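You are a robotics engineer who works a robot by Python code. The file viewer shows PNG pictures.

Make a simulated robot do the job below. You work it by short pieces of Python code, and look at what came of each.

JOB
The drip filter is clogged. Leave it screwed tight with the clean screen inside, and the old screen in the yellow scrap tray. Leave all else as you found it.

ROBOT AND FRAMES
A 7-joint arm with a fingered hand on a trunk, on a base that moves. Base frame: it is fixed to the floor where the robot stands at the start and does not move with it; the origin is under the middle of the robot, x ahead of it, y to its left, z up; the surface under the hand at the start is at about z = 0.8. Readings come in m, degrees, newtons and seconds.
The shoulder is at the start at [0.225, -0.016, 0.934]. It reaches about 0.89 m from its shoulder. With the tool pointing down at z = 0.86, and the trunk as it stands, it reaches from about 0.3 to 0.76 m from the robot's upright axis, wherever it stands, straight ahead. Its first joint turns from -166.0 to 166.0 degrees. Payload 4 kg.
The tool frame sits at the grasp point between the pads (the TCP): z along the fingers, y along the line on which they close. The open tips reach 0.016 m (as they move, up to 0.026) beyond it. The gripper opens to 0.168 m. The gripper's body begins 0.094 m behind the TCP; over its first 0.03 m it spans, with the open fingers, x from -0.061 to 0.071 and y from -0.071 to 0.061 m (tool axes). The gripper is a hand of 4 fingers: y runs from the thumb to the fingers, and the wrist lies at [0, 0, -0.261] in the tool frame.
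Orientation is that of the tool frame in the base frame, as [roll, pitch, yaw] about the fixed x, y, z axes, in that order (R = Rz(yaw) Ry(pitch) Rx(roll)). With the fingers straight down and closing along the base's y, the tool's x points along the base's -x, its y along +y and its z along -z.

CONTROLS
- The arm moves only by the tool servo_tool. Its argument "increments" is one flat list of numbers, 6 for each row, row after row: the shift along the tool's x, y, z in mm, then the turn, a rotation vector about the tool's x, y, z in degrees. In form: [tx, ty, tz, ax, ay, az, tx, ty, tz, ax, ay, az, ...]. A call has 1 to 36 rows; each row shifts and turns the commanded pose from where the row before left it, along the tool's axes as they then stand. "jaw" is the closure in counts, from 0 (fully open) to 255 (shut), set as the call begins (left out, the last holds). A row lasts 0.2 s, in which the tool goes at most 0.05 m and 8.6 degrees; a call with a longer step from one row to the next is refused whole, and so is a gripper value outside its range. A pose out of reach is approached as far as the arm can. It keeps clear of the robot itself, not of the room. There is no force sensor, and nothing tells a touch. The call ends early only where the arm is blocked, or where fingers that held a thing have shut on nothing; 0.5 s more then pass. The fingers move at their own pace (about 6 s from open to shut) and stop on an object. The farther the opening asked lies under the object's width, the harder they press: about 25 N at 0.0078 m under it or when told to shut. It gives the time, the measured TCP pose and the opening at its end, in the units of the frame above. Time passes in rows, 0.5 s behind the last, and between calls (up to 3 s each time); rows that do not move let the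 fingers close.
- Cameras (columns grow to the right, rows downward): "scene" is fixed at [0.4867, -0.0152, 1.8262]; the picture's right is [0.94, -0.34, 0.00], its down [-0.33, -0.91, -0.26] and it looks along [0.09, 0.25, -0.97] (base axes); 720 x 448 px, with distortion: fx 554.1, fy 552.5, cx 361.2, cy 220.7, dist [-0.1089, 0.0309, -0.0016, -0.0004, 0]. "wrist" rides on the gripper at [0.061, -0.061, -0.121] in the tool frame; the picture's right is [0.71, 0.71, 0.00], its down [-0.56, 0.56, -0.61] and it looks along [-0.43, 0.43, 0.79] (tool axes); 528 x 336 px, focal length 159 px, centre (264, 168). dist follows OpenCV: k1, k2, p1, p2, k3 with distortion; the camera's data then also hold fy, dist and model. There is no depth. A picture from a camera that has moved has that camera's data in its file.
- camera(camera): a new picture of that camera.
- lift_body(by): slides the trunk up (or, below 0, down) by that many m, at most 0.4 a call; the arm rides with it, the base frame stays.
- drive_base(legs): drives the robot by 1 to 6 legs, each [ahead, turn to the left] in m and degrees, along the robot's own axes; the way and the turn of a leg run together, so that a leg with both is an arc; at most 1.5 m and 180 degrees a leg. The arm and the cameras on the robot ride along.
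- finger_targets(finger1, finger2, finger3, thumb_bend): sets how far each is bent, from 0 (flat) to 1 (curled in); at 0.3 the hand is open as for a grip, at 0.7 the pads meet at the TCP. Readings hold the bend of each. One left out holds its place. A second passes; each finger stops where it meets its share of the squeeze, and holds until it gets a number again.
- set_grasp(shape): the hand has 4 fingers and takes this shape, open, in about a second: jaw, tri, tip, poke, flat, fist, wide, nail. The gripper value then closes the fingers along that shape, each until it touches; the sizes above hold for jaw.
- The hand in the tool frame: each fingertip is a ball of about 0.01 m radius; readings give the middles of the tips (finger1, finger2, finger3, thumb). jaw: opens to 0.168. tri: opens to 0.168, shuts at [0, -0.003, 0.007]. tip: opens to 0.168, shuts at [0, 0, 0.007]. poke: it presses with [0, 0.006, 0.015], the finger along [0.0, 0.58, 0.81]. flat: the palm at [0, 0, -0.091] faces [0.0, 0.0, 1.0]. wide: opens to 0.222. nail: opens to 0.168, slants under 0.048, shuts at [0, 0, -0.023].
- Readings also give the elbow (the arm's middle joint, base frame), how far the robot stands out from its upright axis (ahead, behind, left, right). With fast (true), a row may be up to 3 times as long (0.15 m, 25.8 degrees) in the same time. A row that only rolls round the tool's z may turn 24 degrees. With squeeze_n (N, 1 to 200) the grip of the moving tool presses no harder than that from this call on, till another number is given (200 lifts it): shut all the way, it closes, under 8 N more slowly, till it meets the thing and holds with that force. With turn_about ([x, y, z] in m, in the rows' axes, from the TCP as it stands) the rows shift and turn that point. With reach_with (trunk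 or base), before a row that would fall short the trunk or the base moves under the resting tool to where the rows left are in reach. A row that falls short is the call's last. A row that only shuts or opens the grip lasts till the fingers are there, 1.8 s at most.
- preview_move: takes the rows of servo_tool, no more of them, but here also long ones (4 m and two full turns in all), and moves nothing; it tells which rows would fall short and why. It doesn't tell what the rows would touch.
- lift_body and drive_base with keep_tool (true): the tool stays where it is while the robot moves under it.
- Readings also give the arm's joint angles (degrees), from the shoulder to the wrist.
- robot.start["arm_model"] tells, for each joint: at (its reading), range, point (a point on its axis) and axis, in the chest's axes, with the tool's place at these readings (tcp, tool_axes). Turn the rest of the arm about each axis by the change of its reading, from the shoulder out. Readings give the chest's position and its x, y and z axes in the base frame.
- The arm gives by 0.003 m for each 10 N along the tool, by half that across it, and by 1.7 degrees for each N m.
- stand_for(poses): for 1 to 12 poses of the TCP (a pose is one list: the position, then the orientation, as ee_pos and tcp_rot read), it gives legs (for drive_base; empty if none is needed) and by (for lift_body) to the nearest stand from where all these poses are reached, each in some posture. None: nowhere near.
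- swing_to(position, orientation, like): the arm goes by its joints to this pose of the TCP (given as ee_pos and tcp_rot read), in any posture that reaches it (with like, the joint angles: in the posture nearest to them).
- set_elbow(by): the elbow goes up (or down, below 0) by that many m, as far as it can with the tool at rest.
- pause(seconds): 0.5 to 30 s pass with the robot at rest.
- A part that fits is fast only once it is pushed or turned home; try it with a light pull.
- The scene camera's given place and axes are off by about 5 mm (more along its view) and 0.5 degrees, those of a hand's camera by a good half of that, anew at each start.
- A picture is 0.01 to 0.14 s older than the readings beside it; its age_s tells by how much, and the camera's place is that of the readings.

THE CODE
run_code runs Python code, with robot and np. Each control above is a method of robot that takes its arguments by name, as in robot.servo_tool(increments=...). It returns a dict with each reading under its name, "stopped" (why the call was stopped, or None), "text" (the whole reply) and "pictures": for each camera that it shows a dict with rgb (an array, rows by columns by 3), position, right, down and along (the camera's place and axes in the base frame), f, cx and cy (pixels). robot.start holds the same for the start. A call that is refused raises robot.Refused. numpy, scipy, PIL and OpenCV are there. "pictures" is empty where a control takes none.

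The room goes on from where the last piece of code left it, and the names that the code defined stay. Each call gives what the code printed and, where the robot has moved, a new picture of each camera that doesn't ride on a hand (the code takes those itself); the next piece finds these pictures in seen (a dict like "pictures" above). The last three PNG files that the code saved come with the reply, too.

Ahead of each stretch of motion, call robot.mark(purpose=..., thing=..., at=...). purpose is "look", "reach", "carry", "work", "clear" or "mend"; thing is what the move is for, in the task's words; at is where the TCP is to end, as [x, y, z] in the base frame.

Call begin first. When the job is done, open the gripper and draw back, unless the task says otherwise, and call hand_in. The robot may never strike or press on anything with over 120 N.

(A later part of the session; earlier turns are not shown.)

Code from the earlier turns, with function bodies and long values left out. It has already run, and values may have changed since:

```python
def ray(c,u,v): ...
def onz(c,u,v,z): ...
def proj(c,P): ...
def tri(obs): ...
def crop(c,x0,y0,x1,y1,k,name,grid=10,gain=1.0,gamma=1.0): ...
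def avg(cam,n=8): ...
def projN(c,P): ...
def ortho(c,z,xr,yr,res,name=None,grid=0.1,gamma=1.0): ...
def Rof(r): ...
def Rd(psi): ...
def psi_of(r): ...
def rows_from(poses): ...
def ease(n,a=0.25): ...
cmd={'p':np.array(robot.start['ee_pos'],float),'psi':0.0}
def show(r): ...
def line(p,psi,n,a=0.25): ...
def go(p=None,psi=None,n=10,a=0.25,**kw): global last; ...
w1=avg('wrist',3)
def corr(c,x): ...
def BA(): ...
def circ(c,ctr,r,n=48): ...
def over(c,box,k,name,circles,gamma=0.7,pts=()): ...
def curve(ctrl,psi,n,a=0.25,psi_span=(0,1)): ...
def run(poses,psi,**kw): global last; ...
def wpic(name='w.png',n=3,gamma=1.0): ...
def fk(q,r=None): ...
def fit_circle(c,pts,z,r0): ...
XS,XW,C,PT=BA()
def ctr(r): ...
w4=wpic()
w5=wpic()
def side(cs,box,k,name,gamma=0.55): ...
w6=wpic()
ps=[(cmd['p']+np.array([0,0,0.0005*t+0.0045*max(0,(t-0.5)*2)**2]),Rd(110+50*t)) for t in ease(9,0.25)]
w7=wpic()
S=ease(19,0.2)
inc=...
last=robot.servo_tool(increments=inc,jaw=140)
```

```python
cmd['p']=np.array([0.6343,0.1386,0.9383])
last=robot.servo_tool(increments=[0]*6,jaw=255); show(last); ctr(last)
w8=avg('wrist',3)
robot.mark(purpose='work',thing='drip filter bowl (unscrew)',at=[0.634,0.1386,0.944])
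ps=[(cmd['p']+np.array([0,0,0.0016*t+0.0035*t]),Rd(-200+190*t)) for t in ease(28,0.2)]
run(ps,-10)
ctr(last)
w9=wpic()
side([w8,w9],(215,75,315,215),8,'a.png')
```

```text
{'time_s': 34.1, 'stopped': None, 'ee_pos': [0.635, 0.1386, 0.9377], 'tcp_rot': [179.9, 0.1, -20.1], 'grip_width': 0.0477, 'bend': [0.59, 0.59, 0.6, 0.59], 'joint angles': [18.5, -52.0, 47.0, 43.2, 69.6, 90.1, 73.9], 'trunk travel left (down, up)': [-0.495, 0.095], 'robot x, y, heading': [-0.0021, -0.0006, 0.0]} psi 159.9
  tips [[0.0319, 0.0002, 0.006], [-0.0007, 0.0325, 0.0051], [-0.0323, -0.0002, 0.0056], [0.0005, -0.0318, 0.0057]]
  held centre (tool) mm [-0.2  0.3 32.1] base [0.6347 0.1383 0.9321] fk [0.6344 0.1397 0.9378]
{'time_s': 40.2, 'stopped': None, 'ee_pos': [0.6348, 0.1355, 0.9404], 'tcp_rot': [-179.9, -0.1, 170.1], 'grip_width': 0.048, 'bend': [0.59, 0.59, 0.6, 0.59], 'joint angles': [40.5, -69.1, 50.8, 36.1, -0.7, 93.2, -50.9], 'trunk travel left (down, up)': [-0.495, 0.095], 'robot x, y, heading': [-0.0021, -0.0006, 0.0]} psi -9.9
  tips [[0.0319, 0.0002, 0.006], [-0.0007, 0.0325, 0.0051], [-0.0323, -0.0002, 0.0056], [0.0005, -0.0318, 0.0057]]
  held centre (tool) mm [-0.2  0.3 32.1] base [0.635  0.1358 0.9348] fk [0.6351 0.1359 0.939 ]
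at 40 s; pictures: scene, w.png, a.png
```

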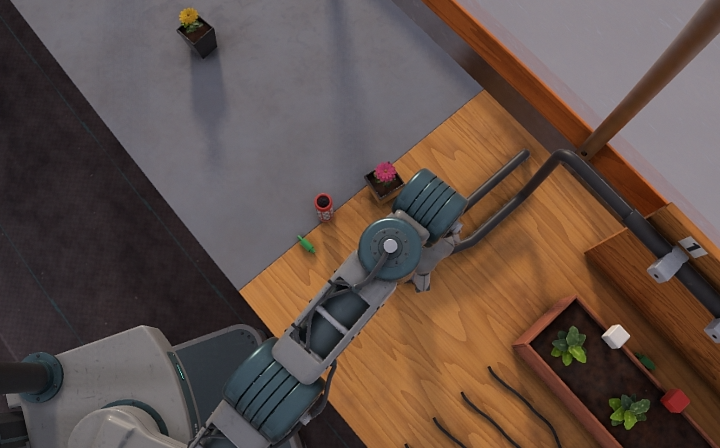

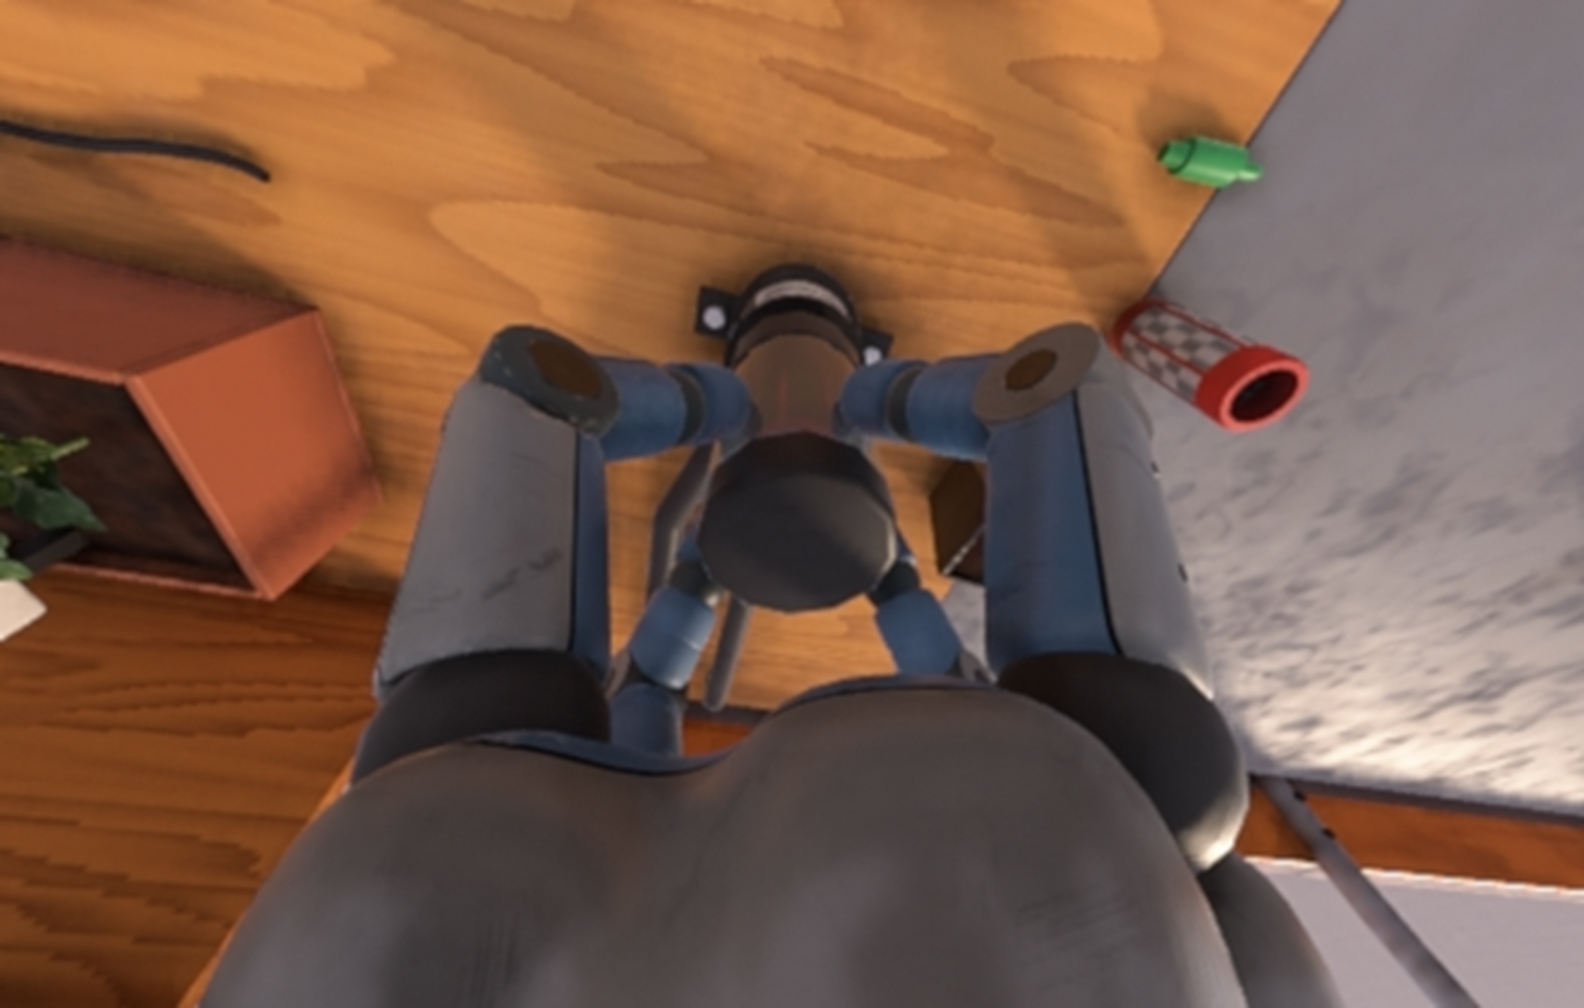

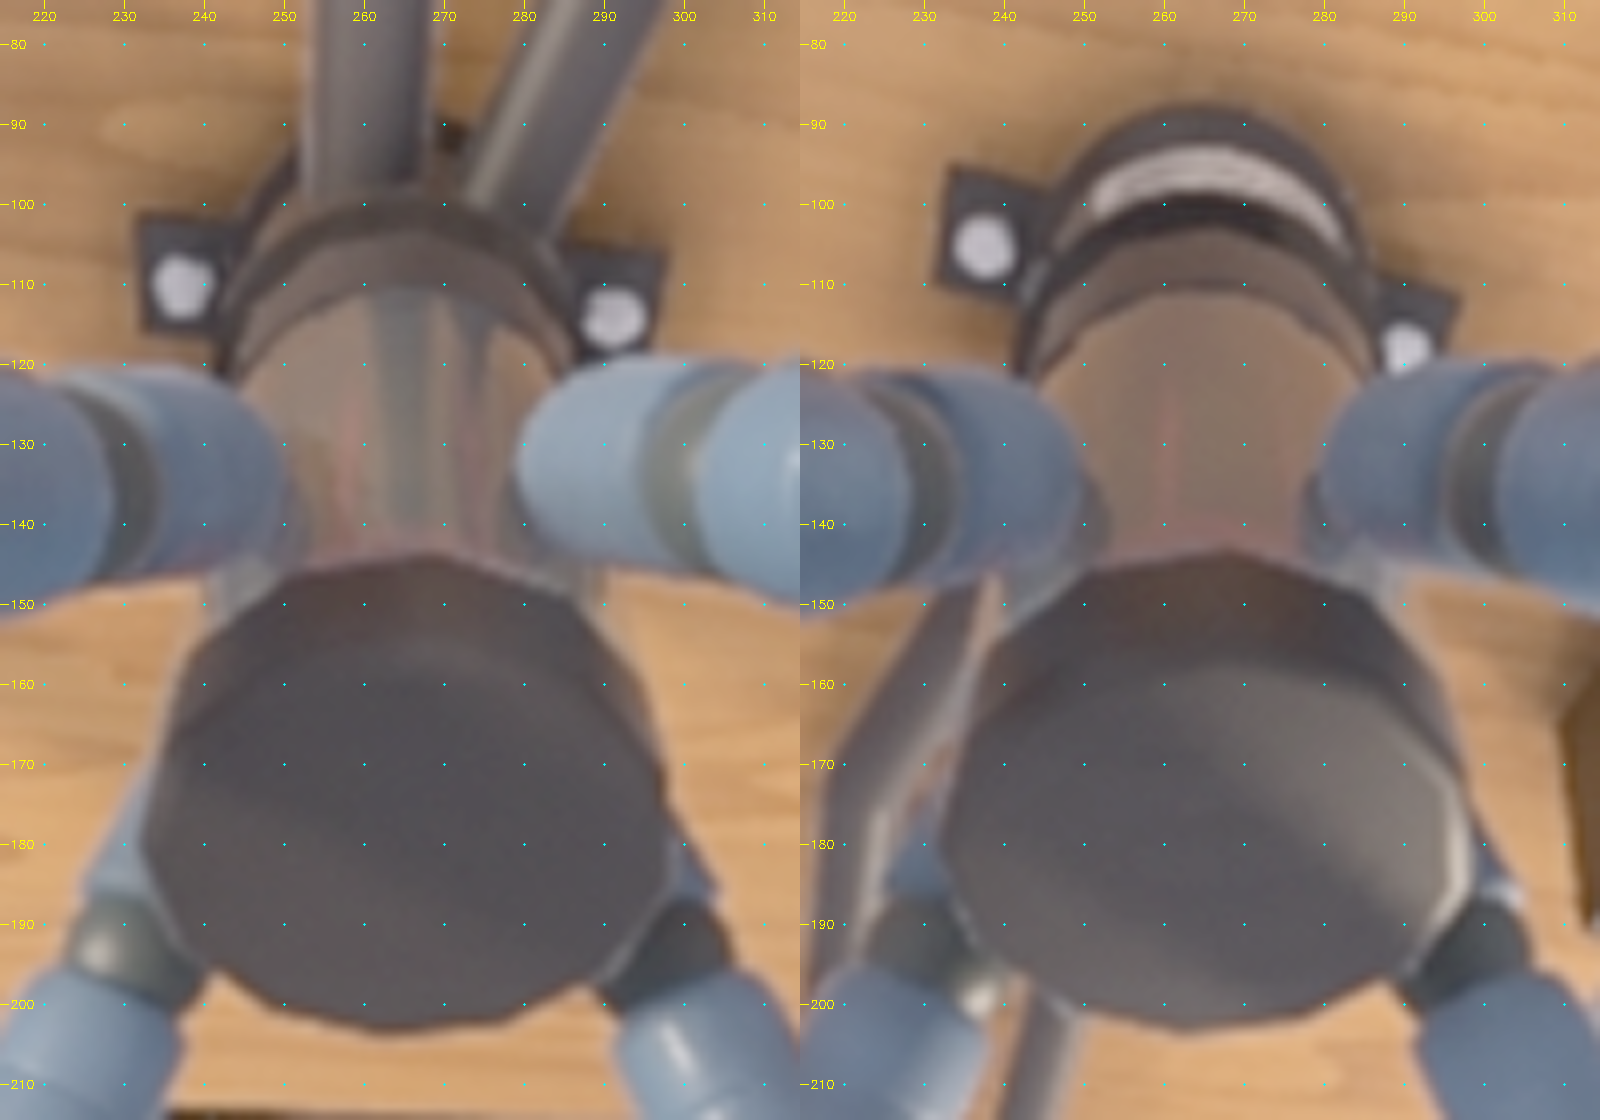

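```python
ps=line(cmd['p']+[0,0,0.0018],158,24,0.2)
print(robot.preview_move(increments=rows_from(ps))['text'])
run(ps,158)
ctr(last); print(cmd)
w10=wpic()
side([w8,w10],(215,75,315,215),8,'a.png')
```

```text
every row is in reach
fingertips at the last pose, as now bent (base frame): [[0.663, 0.127, 0.939], [0.621, 0.109, 0.939], [0.604, 0.151, 0.939], [0.645, 0.168, 0.939]]
{'time_s': 45.4, 'stopped': None, 'ee_pos': [0.6344, 0.1393, 0.9405], 'tcp_rot': [-179.9, 0.2, -21.8], 'grip_width': 0.0479, 'bend': [0.59, 0.59, 0.6, 0.59], 'joint angles': [24.1, -42.5, 46.0, 44.1, -57.1, 89.8, -172.8], 'trunk travel left (down, up)': [-0.495, 0.095], 'robot x, y, heading': [-0.0021, -0.0006, 0.0]} psi 158.2
  tips [[0.0319, 0.0002, 0.006], [-0.0007, 0.0325, 0.0051], [-0.0323, -0.0002, 0.0056], [0.0005, -0.0318, 0.0057]]
  held centre (tool) mm [-0.2  0.3 32.1] base [0.6341 0.1391 0.9349] fk [0.6353 0.1392 0.9417]
{'p': array([0.6343, 0.1386, 0.9452]), 'psi': 158}
at 45 s; pictures: scene, w.png, a.png
```

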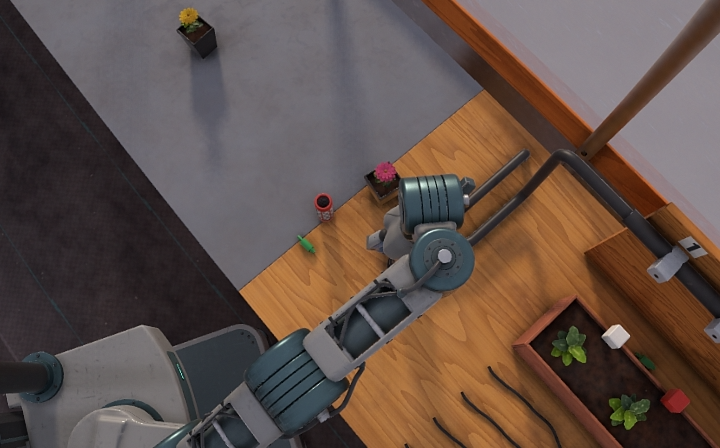

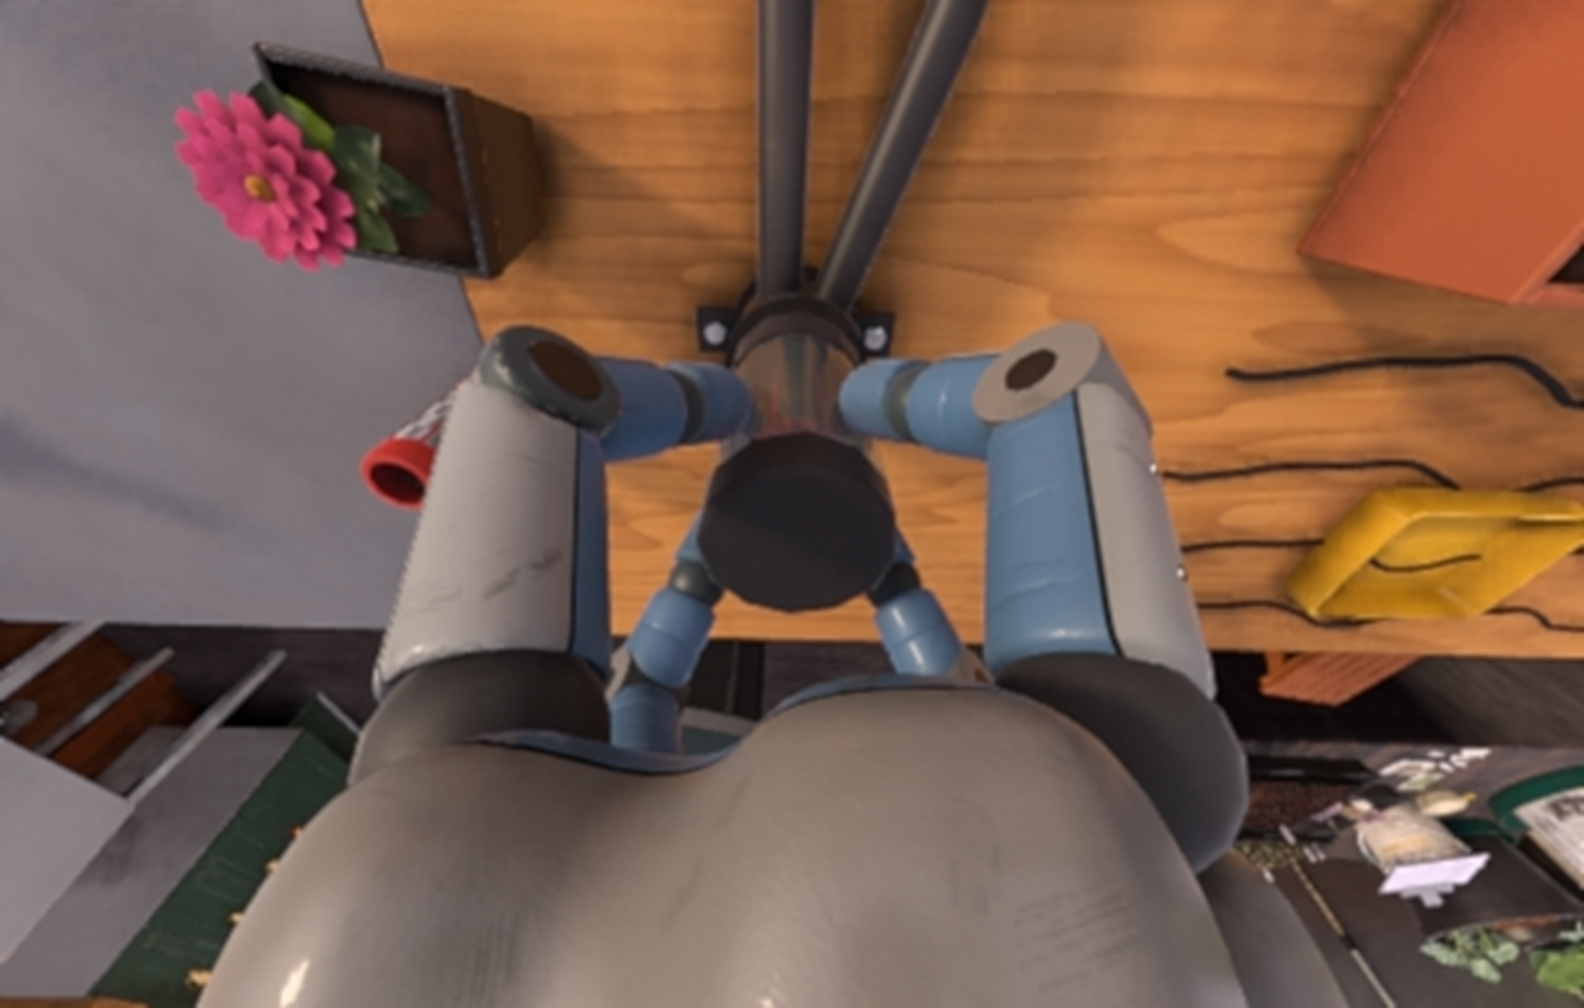

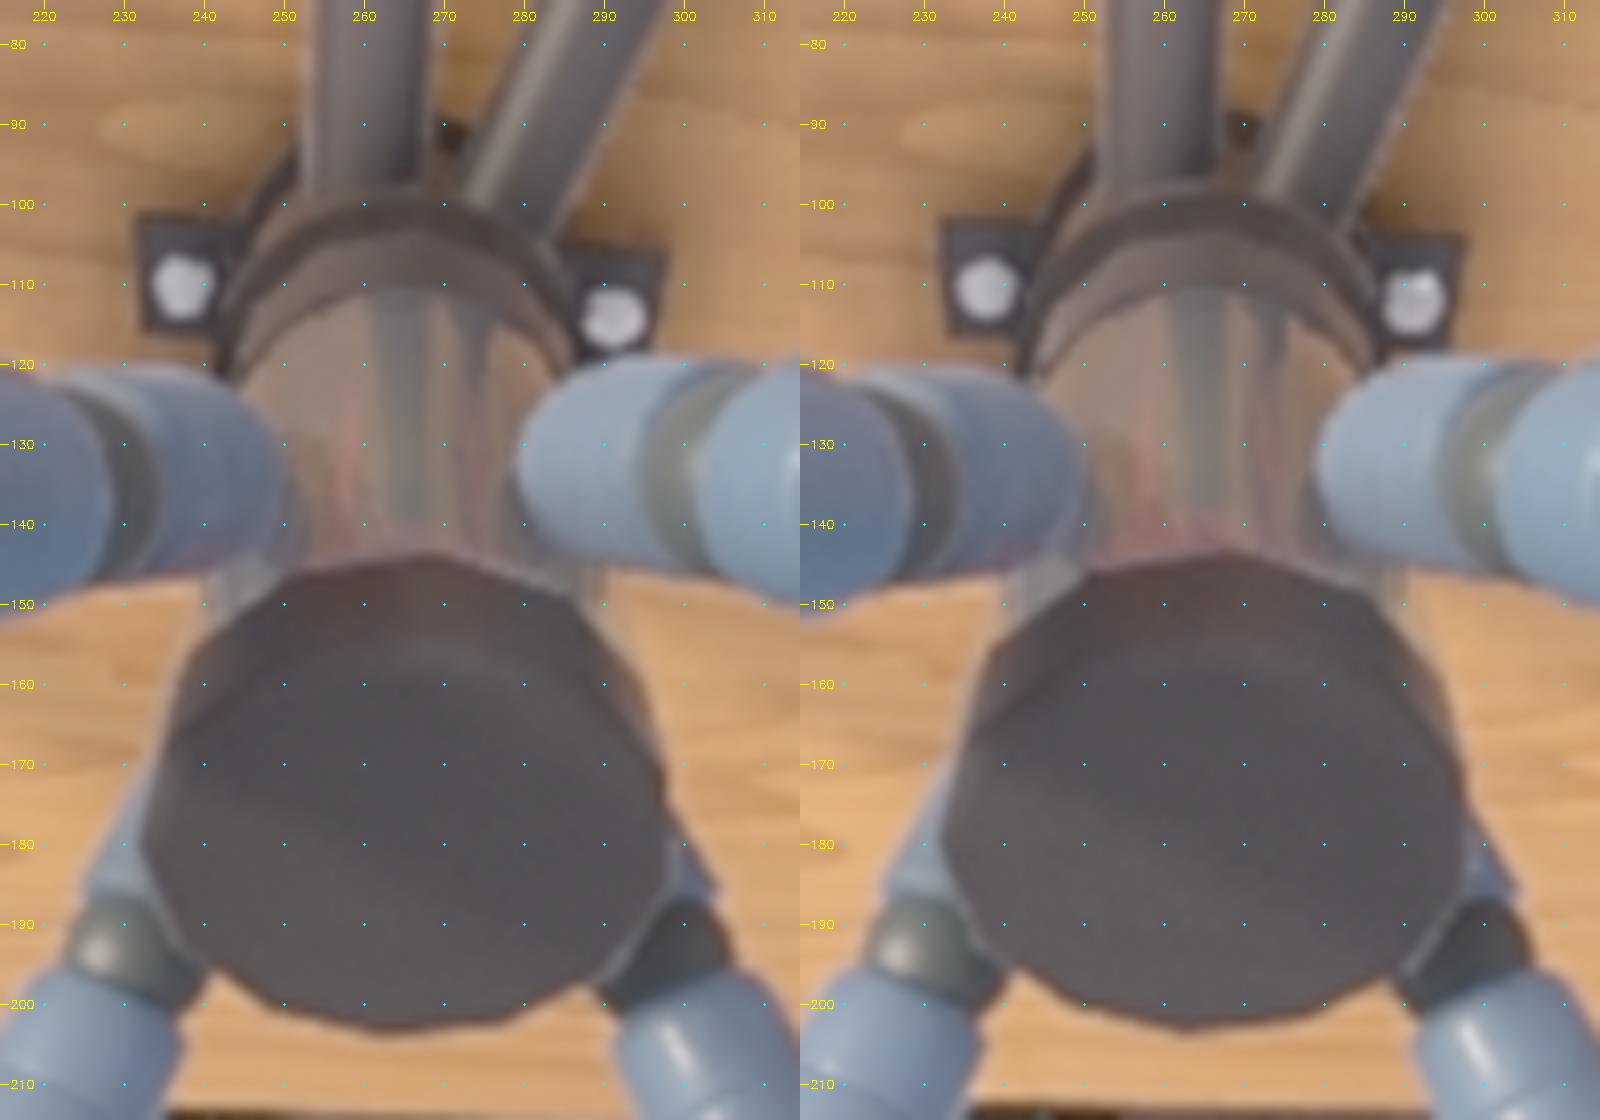

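```python
def rewind(deg,dz,jaw=140):
    # deg>0: clockwise seen from above
    global last
    inc=[0,0,-dz*1000/3,0,0,0]*3
    n=max(4,int(np.ceil(abs(deg)/19)))
    for d in np.diff(ease(n,0.2)): inc+=[0,0,0,0,0,float(deg*d)]
    t=robot.preview_move(increments=inc)['text']; assert t.startswith('every'),t
    last=robot.servo_tool(increments=inc,jaw=jaw); show(last)
    cmd['p']=cmd['p']+[0,0,dz]; cmd['psi']-=deg
robot.mark(purpose='reach',thing='drip filter bowl (new grip)',at=[0.634,0.1385,0.941])
rewind(360,-0.0042)
last=robot.servo_tool(increments=[0]*6,jaw=255); show(last); ctr(last)
w11=avg('wrist',3)
robot.mark(purpose='work',thing='drip filter bowl (unscrew)',at=[0.634,0.1386,0.947])
ps=[(cmd['p']+np.array([0,0,0.0016*t+0.004*t]),Rd(-202+180*t)) for t in ease(26,0.2)]
run(ps,-22)
ctr(last); print(cmd)
w12=wpic()
side([w11,w12],(215,75,315,215),8,'a.png')
```

```text
{'time_s': 50.3, 'stopped': None, 'ee_pos': [0.6332, 0.1402, 0.942], 'tcp_rot': [179.9, -0.1, -22.2], 'grip_width': 0.0759, 'bend': [0.52, 0.52, 0.52, 0.52], 'joint angles': [33.7, -62.6, 43.2, 49.7, 4.7, 87.2, 136.4], 'trunk travel left (down, up)': [-0.495, 0.095], 'robot x, y, heading': [-0.0021, -0.0006, 0.0]} psi 157.8
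  tips [[0.0476, 0.0002, 0.0071], [-0.0003, 0.0469, 0.0077], [-0.0473, -0.0006, 0.0062], [0.0004, -0.0469, 0.0051]]
{'time_s': 52.2, 'stopped': None, 'ee_pos': [0.6338, 0.1388, 0.9412], 'tcp_rot': [179.9, -0.2, -22.1], 'grip_width': 0.0483, 'bend': [0.59, 0.59, 0.6, 0.59], 'joint angles': [33.6, -62.4, 42.9, 50.1, 5.2, 86.9, 135.6], 'trunk travel left (down, up)': [-0.495, 0.095], 'robot x, y, heading': [-0.0021, -0.0006, 0.0]} psi 157.9
  tips [[0.0338, -0.0002, 0.0055], [0.0002, 0.0327, 0.0066], [-0.0305, 0.0006, 0.0058], [0.0001, -0.031, 0.005]]
  held centre (tool) mm [ 1.7  0.8 32. ] base [0.635  0.1374 0.9355] fk [0.6341 0.1393 0.9419]
{'time_s': 57.9, 'stopped': None, 'ee_pos': [0.6342, 0.1364, 0.9428], 'tcp_rot': [-179.8, -0.1, 158.0], 'grip_width': 0.048, 'bend': [0.59, 0.59, 0.6, 0.59], 'joint angles': [17.2, -32.6, 45.5, 44.6, -69.1, 90.1, 16.4], 'trunk travel left (down, up)': [-0.495, 0.095], 'robot x, y, heading': [-0.0021, -0.0006, 0.0]} psi -22.0
  tips [[0.0338, -0.0002, 0.0055], [0.0002, 0.0327, 0.0066], [-0.0305, 0.0006, 0.0058], [0.0003, -0.0301, 0.0058]]
  held centre (tool) mm [ 1.7  1.3 31.8] base [0.6331 0.1382 0.9369] fk [0.6352 0.1368 0.9442]
{'p': array([0.6343, 0.1386, 0.9466]), 'psi': -22}
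at 58 s; pictures: scene, w.png, a.png
```

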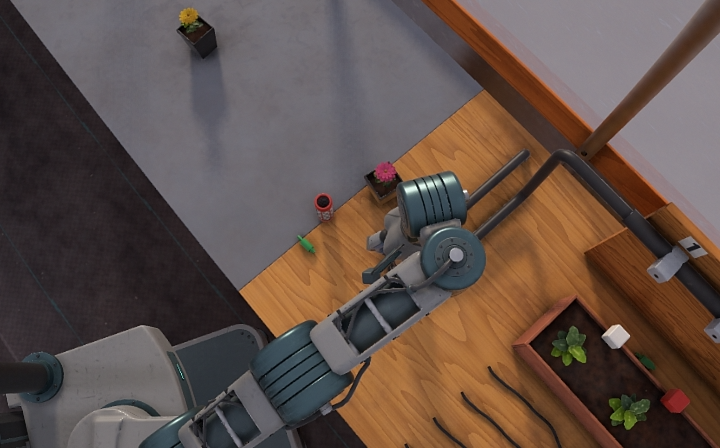

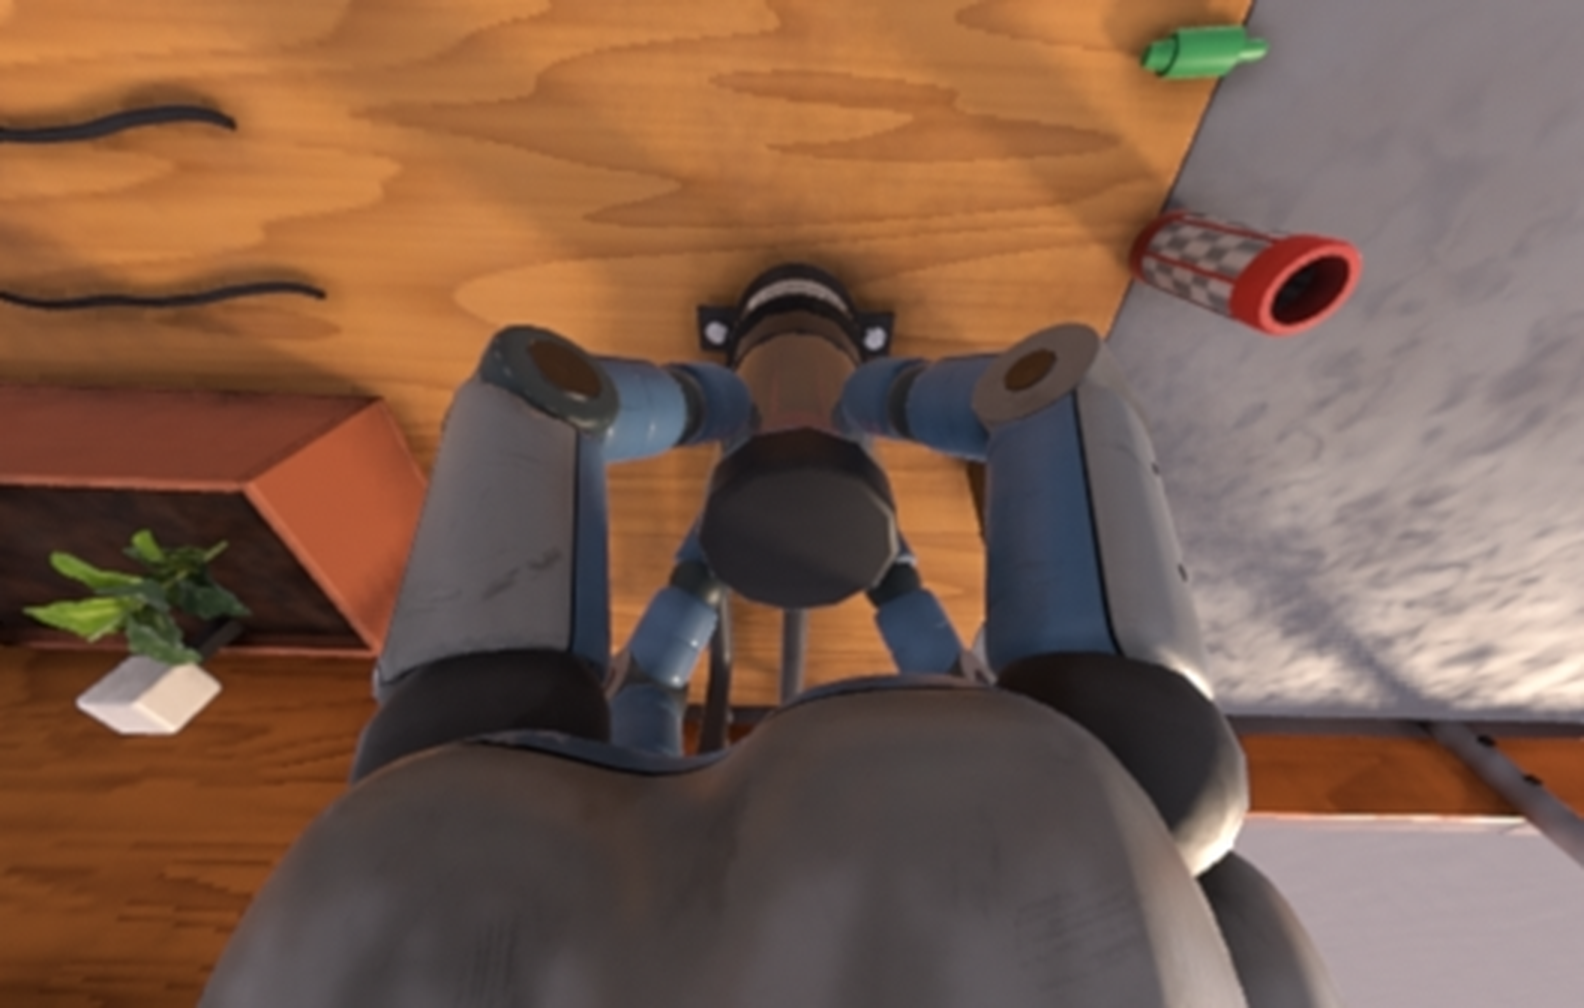

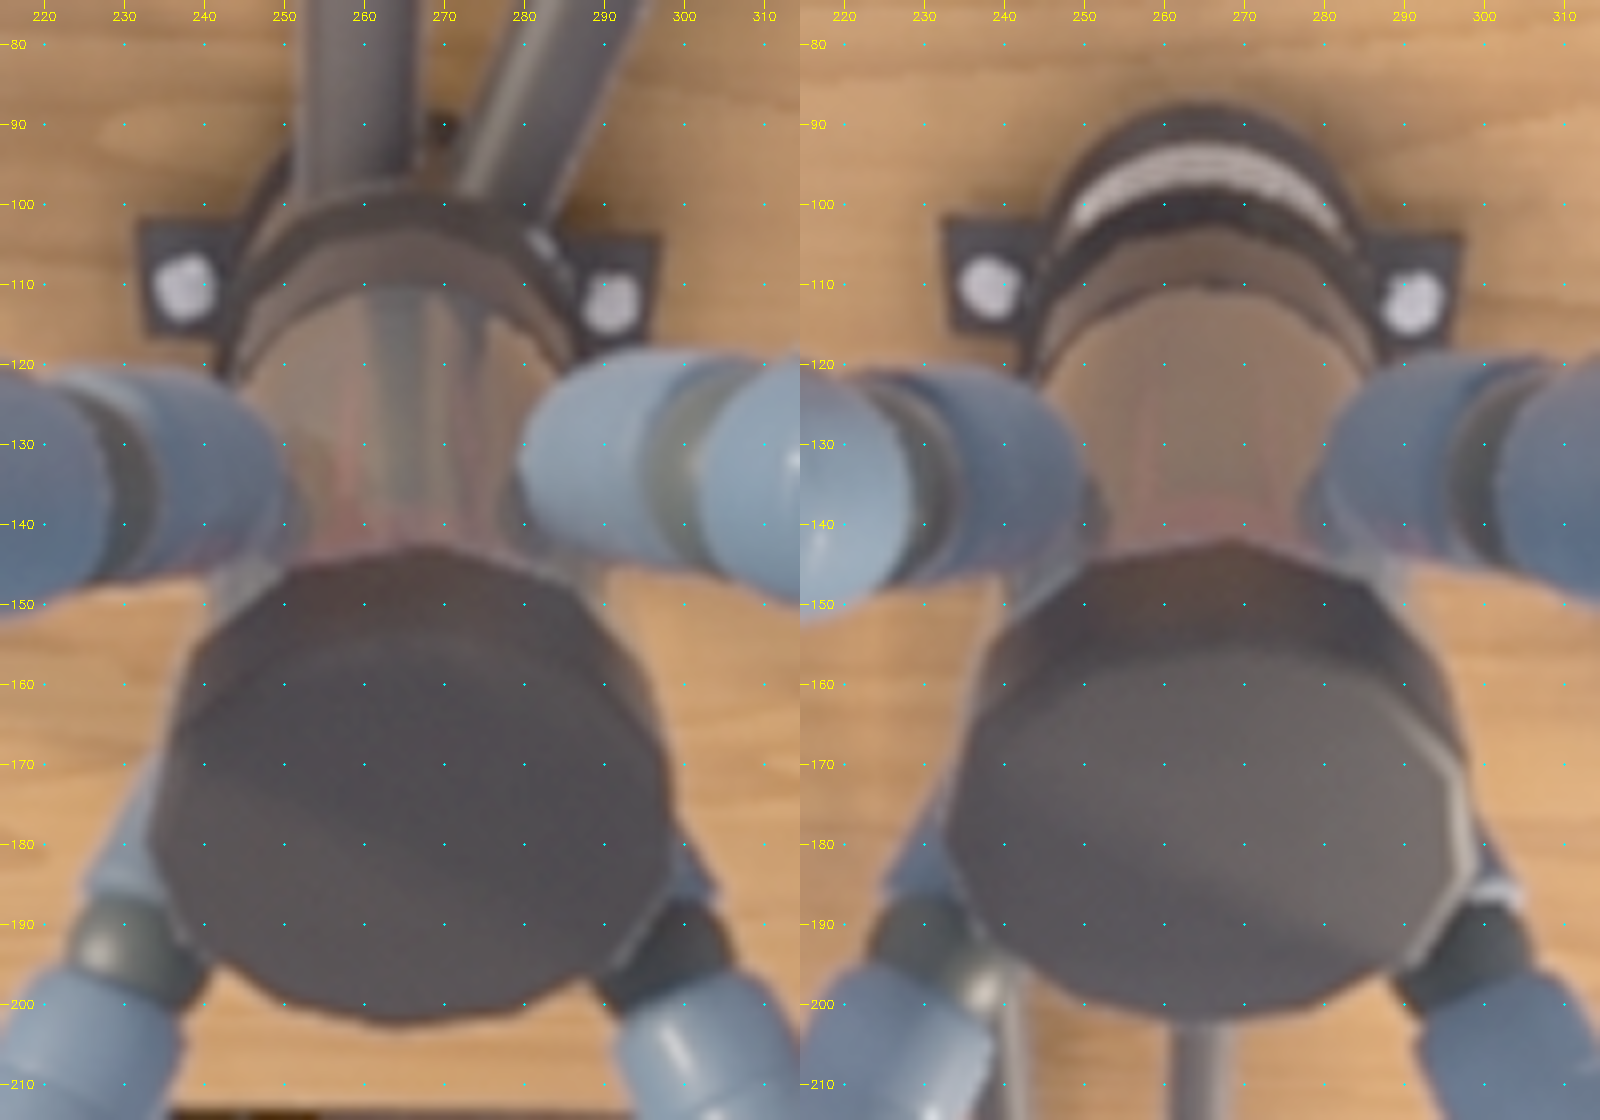

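```python
ps=line(cmd['p']+[0,0,0.0018],160,26,0.2)
print(robot.preview_move(increments=rows_from(ps))['text'])
run(ps,160)
ctr(last); print(cmd)
w13=wpic()
side([w11,w13],(215,75,315,215),8,'a.png')
```

```text
every row is in reach
fingertips at the last pose, as now bent (base frame): [[0.665, 0.128, 0.944], [0.622, 0.108, 0.944], [0.605, 0.15, 0.944], [0.644, 0.168, 0.944]]
{'time_s': 63.4, 'stopped': None, 'ee_pos': [0.6333, 0.1404, 0.9486], 'tcp_rot': [179.7, 0.1, -20.0], 'grip_width': 0.0482, 'bend': [0.59, 0.59, 0.6, 0.59], 'joint angles': [12.1, -26.0, 43.8, 46.2, -72.2, 90.1, -164.0], 'trunk travel left (down, up)': [-0.495, 0.095], 'robot x, y, heading': [-0.0021, -0.0006, 0.0]} psi 160.0
  tips [[0.0338, -0.0002, 0.0055], [0.0002, 0.0327, 0.0066], [-0.0305, 0.0006, 0.0058], [-0.0002, -0.0307, 0.0045]]
  held centre (tool) mm [ 1.7  1.  32. ] base [0.6345 0.1389 0.943 ] fk [0.6341 0.1405 0.9503]
{'p': array([0.6343, 0.1386, 0.9484]), 'psi': 160}
at 63 s; pictures: scene, w.png, a.png
```

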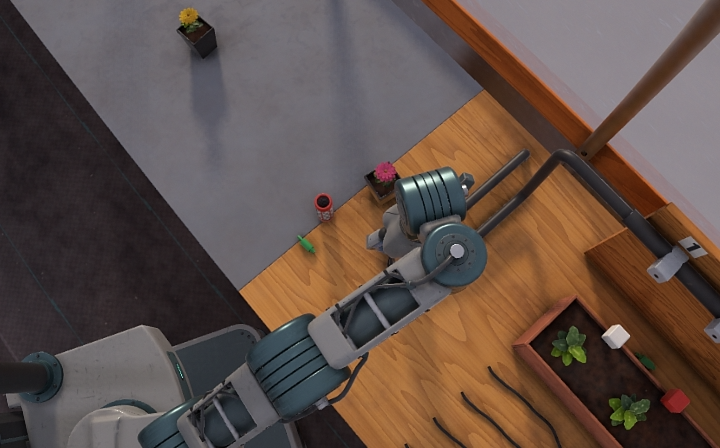

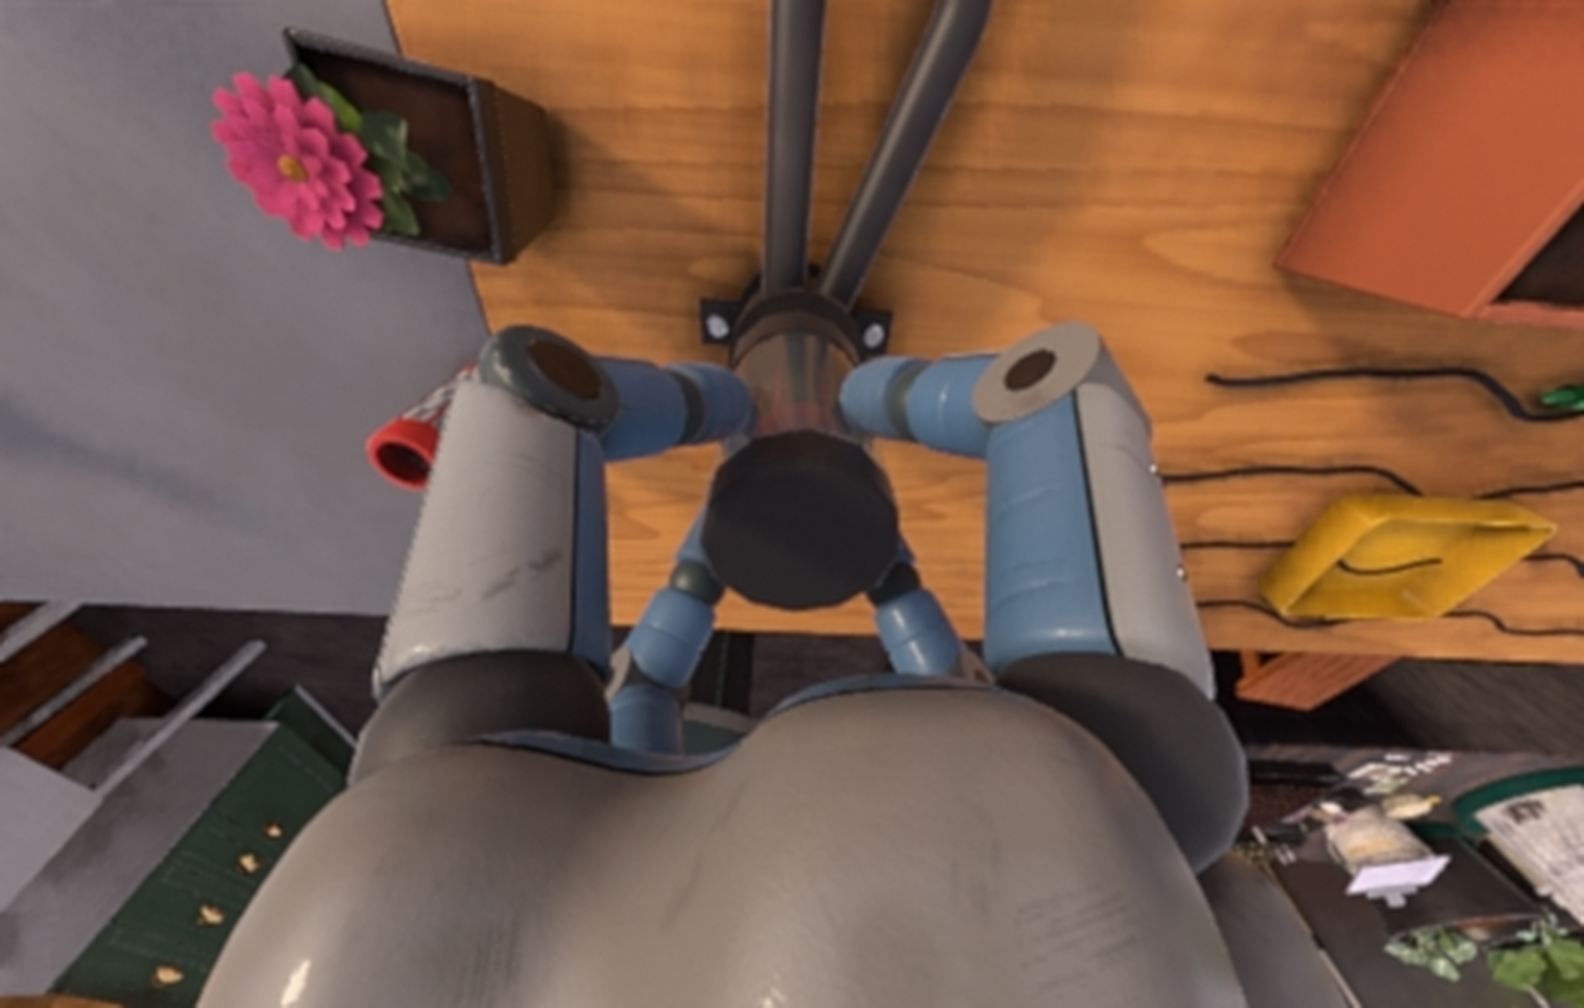

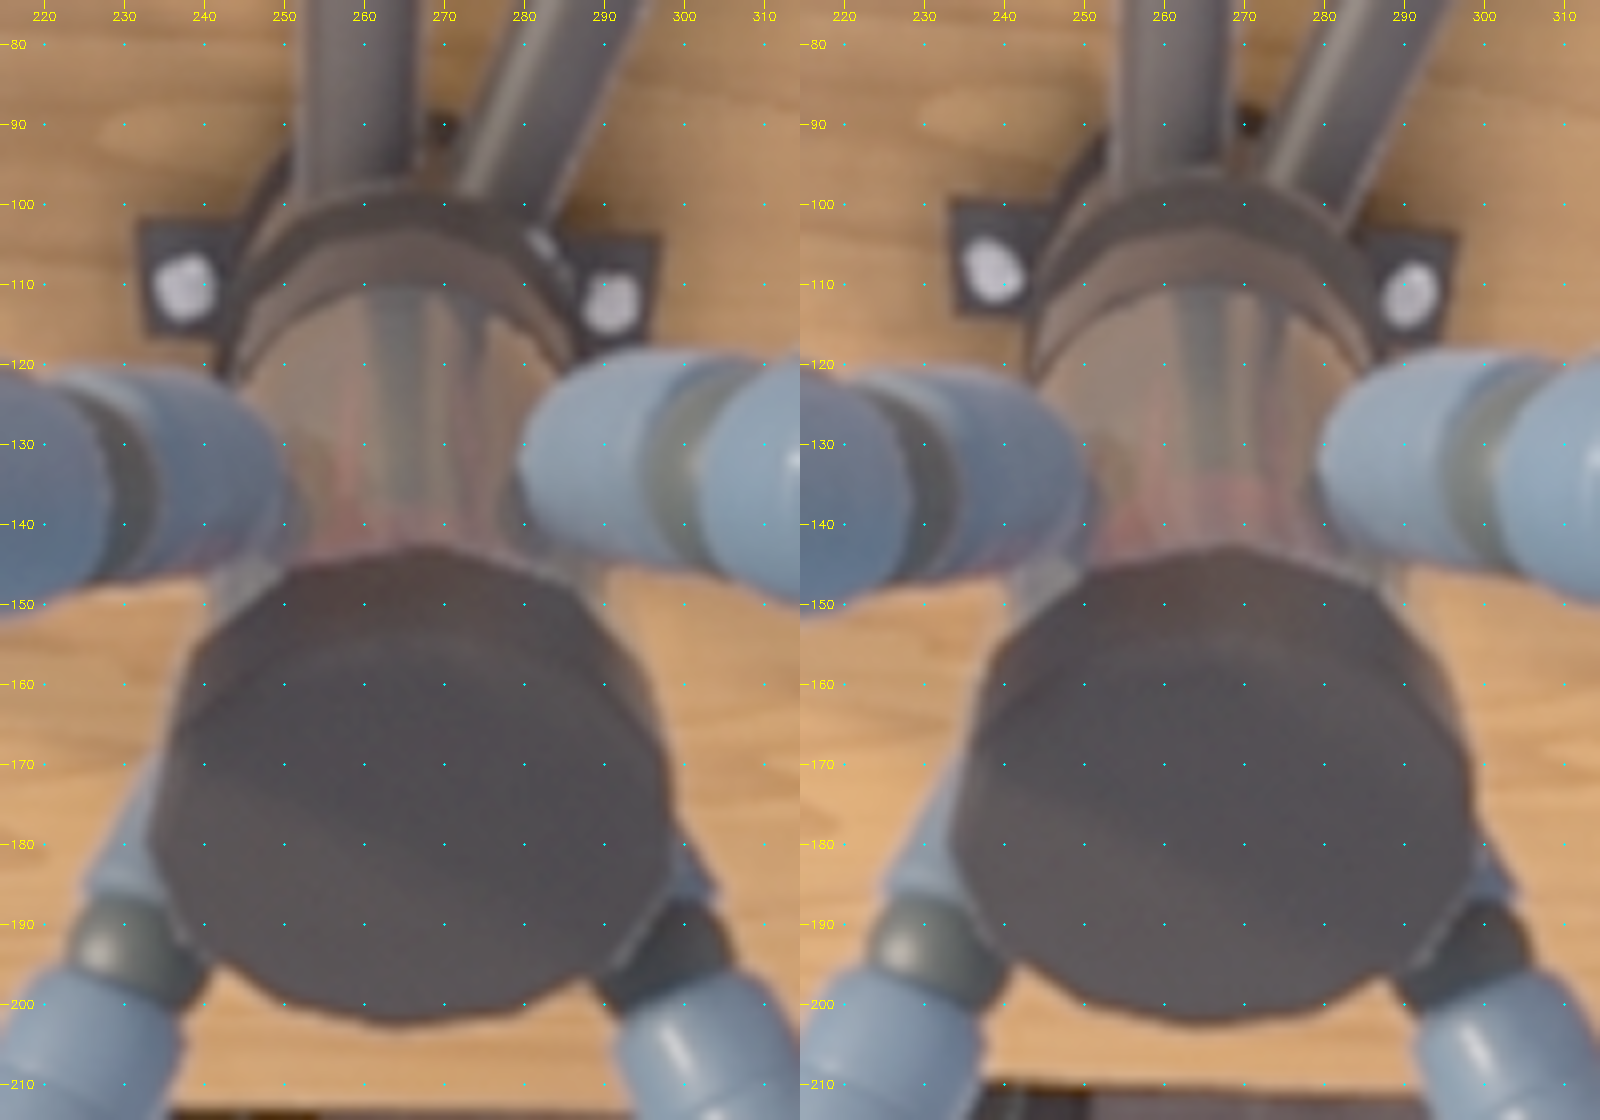

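```python
def z_on_cyl(c,u,v,ctr_,r):
    o,d=ray(c,u,v); q=o[:2]-np.array(ctr_[:2]); a=d[:2]@d[:2]; b=2*q@d[:2]; cc=q@q-r*r
    t=(-b-np.sqrt(b*b-4*a*c if False else b*b-4*a*cc))/(2*a); return (o+t*d)[2]
Fc=np.array([0.6342,0.1385])
for nm,wv,vs in (('w4',w4,(103,110.5,144,154.5)),('w11',w11,(103,110,142.5,153.5)),('w12',w12,(103,110.5,142.3,153.5)),('w13',w13,(103,110,142.5,153.5))):
    c=corr(wv,XW); print(nm,c['position'].round(4),[[round(z_on_cyl(c,266,v,Fc,r),4) for v in vs] for r in (0.025,0.026)])
c=corr(w1,XW); print([round(z_on_cyl(c,274,v,Fc,0.0255),4) for v in (159,161,163,166.7)], [round(z_on_cyl(c,275,v,Fc,0.016),4) for v in (183.5,187)])
c=corr(w13,XW); print('ring low edge',z_on_cyl(c,266,134.3,Fc,0.016))
crop(w13,410,150,528,220,12,'a.png')
ortho(c,0.835,(0.5,0.85),(-0.55,-0.15),0.0005,'b.png',grid=0.05);
crop(w5,370,25,485,90,12,'c.png')
```

```text
w4 [0.719  0.1342 1.0526] [[np.float64(0.8439), np.float64(0.8722), np.float64(0.9475), np.float64(0.9618)], [np.float64(0.8474), np.float64(0.8753), np.float64(0.9493), np.float64(0.9633)]]
w11 [0.7103 0.1738 1.0602] [[np.float64(0.8519), np.float64(0.8788), np.float64(0.9537), np.float64(0.969)], [np.float64(0.8554), np.float64(0.8819), np.float64(0.9555), np.float64(0.9705)]]
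w12 [0.5594 0.104  1.0613] [[np.float64(0.8566), np.float64(0.8849), np.float64(0.9566), np.float64(0.9719)], [np.float64(0.8601), np.float64(0.888), np.float64(0.9585), np.float64(0.9735)]]
w13 [0.7096 0.1774 1.0694] [[np.float64(0.8601), np.float64(0.8869), np.float64(0.9618), np.float64(0.9772)], [np.float64(0.8636), np.float64(0.89), np.float64(0.9636), np.float64(0.9787)]]
[np.float64(0.8424), np.float64(0.852), np.float64(0.8612), np.float64(0.8775)] [np.float64(0.9309), np.float64(0.9426)]
ring low edge 0.9296982182632857
at 63 s; pictures: a.png, b.png, c.png
```

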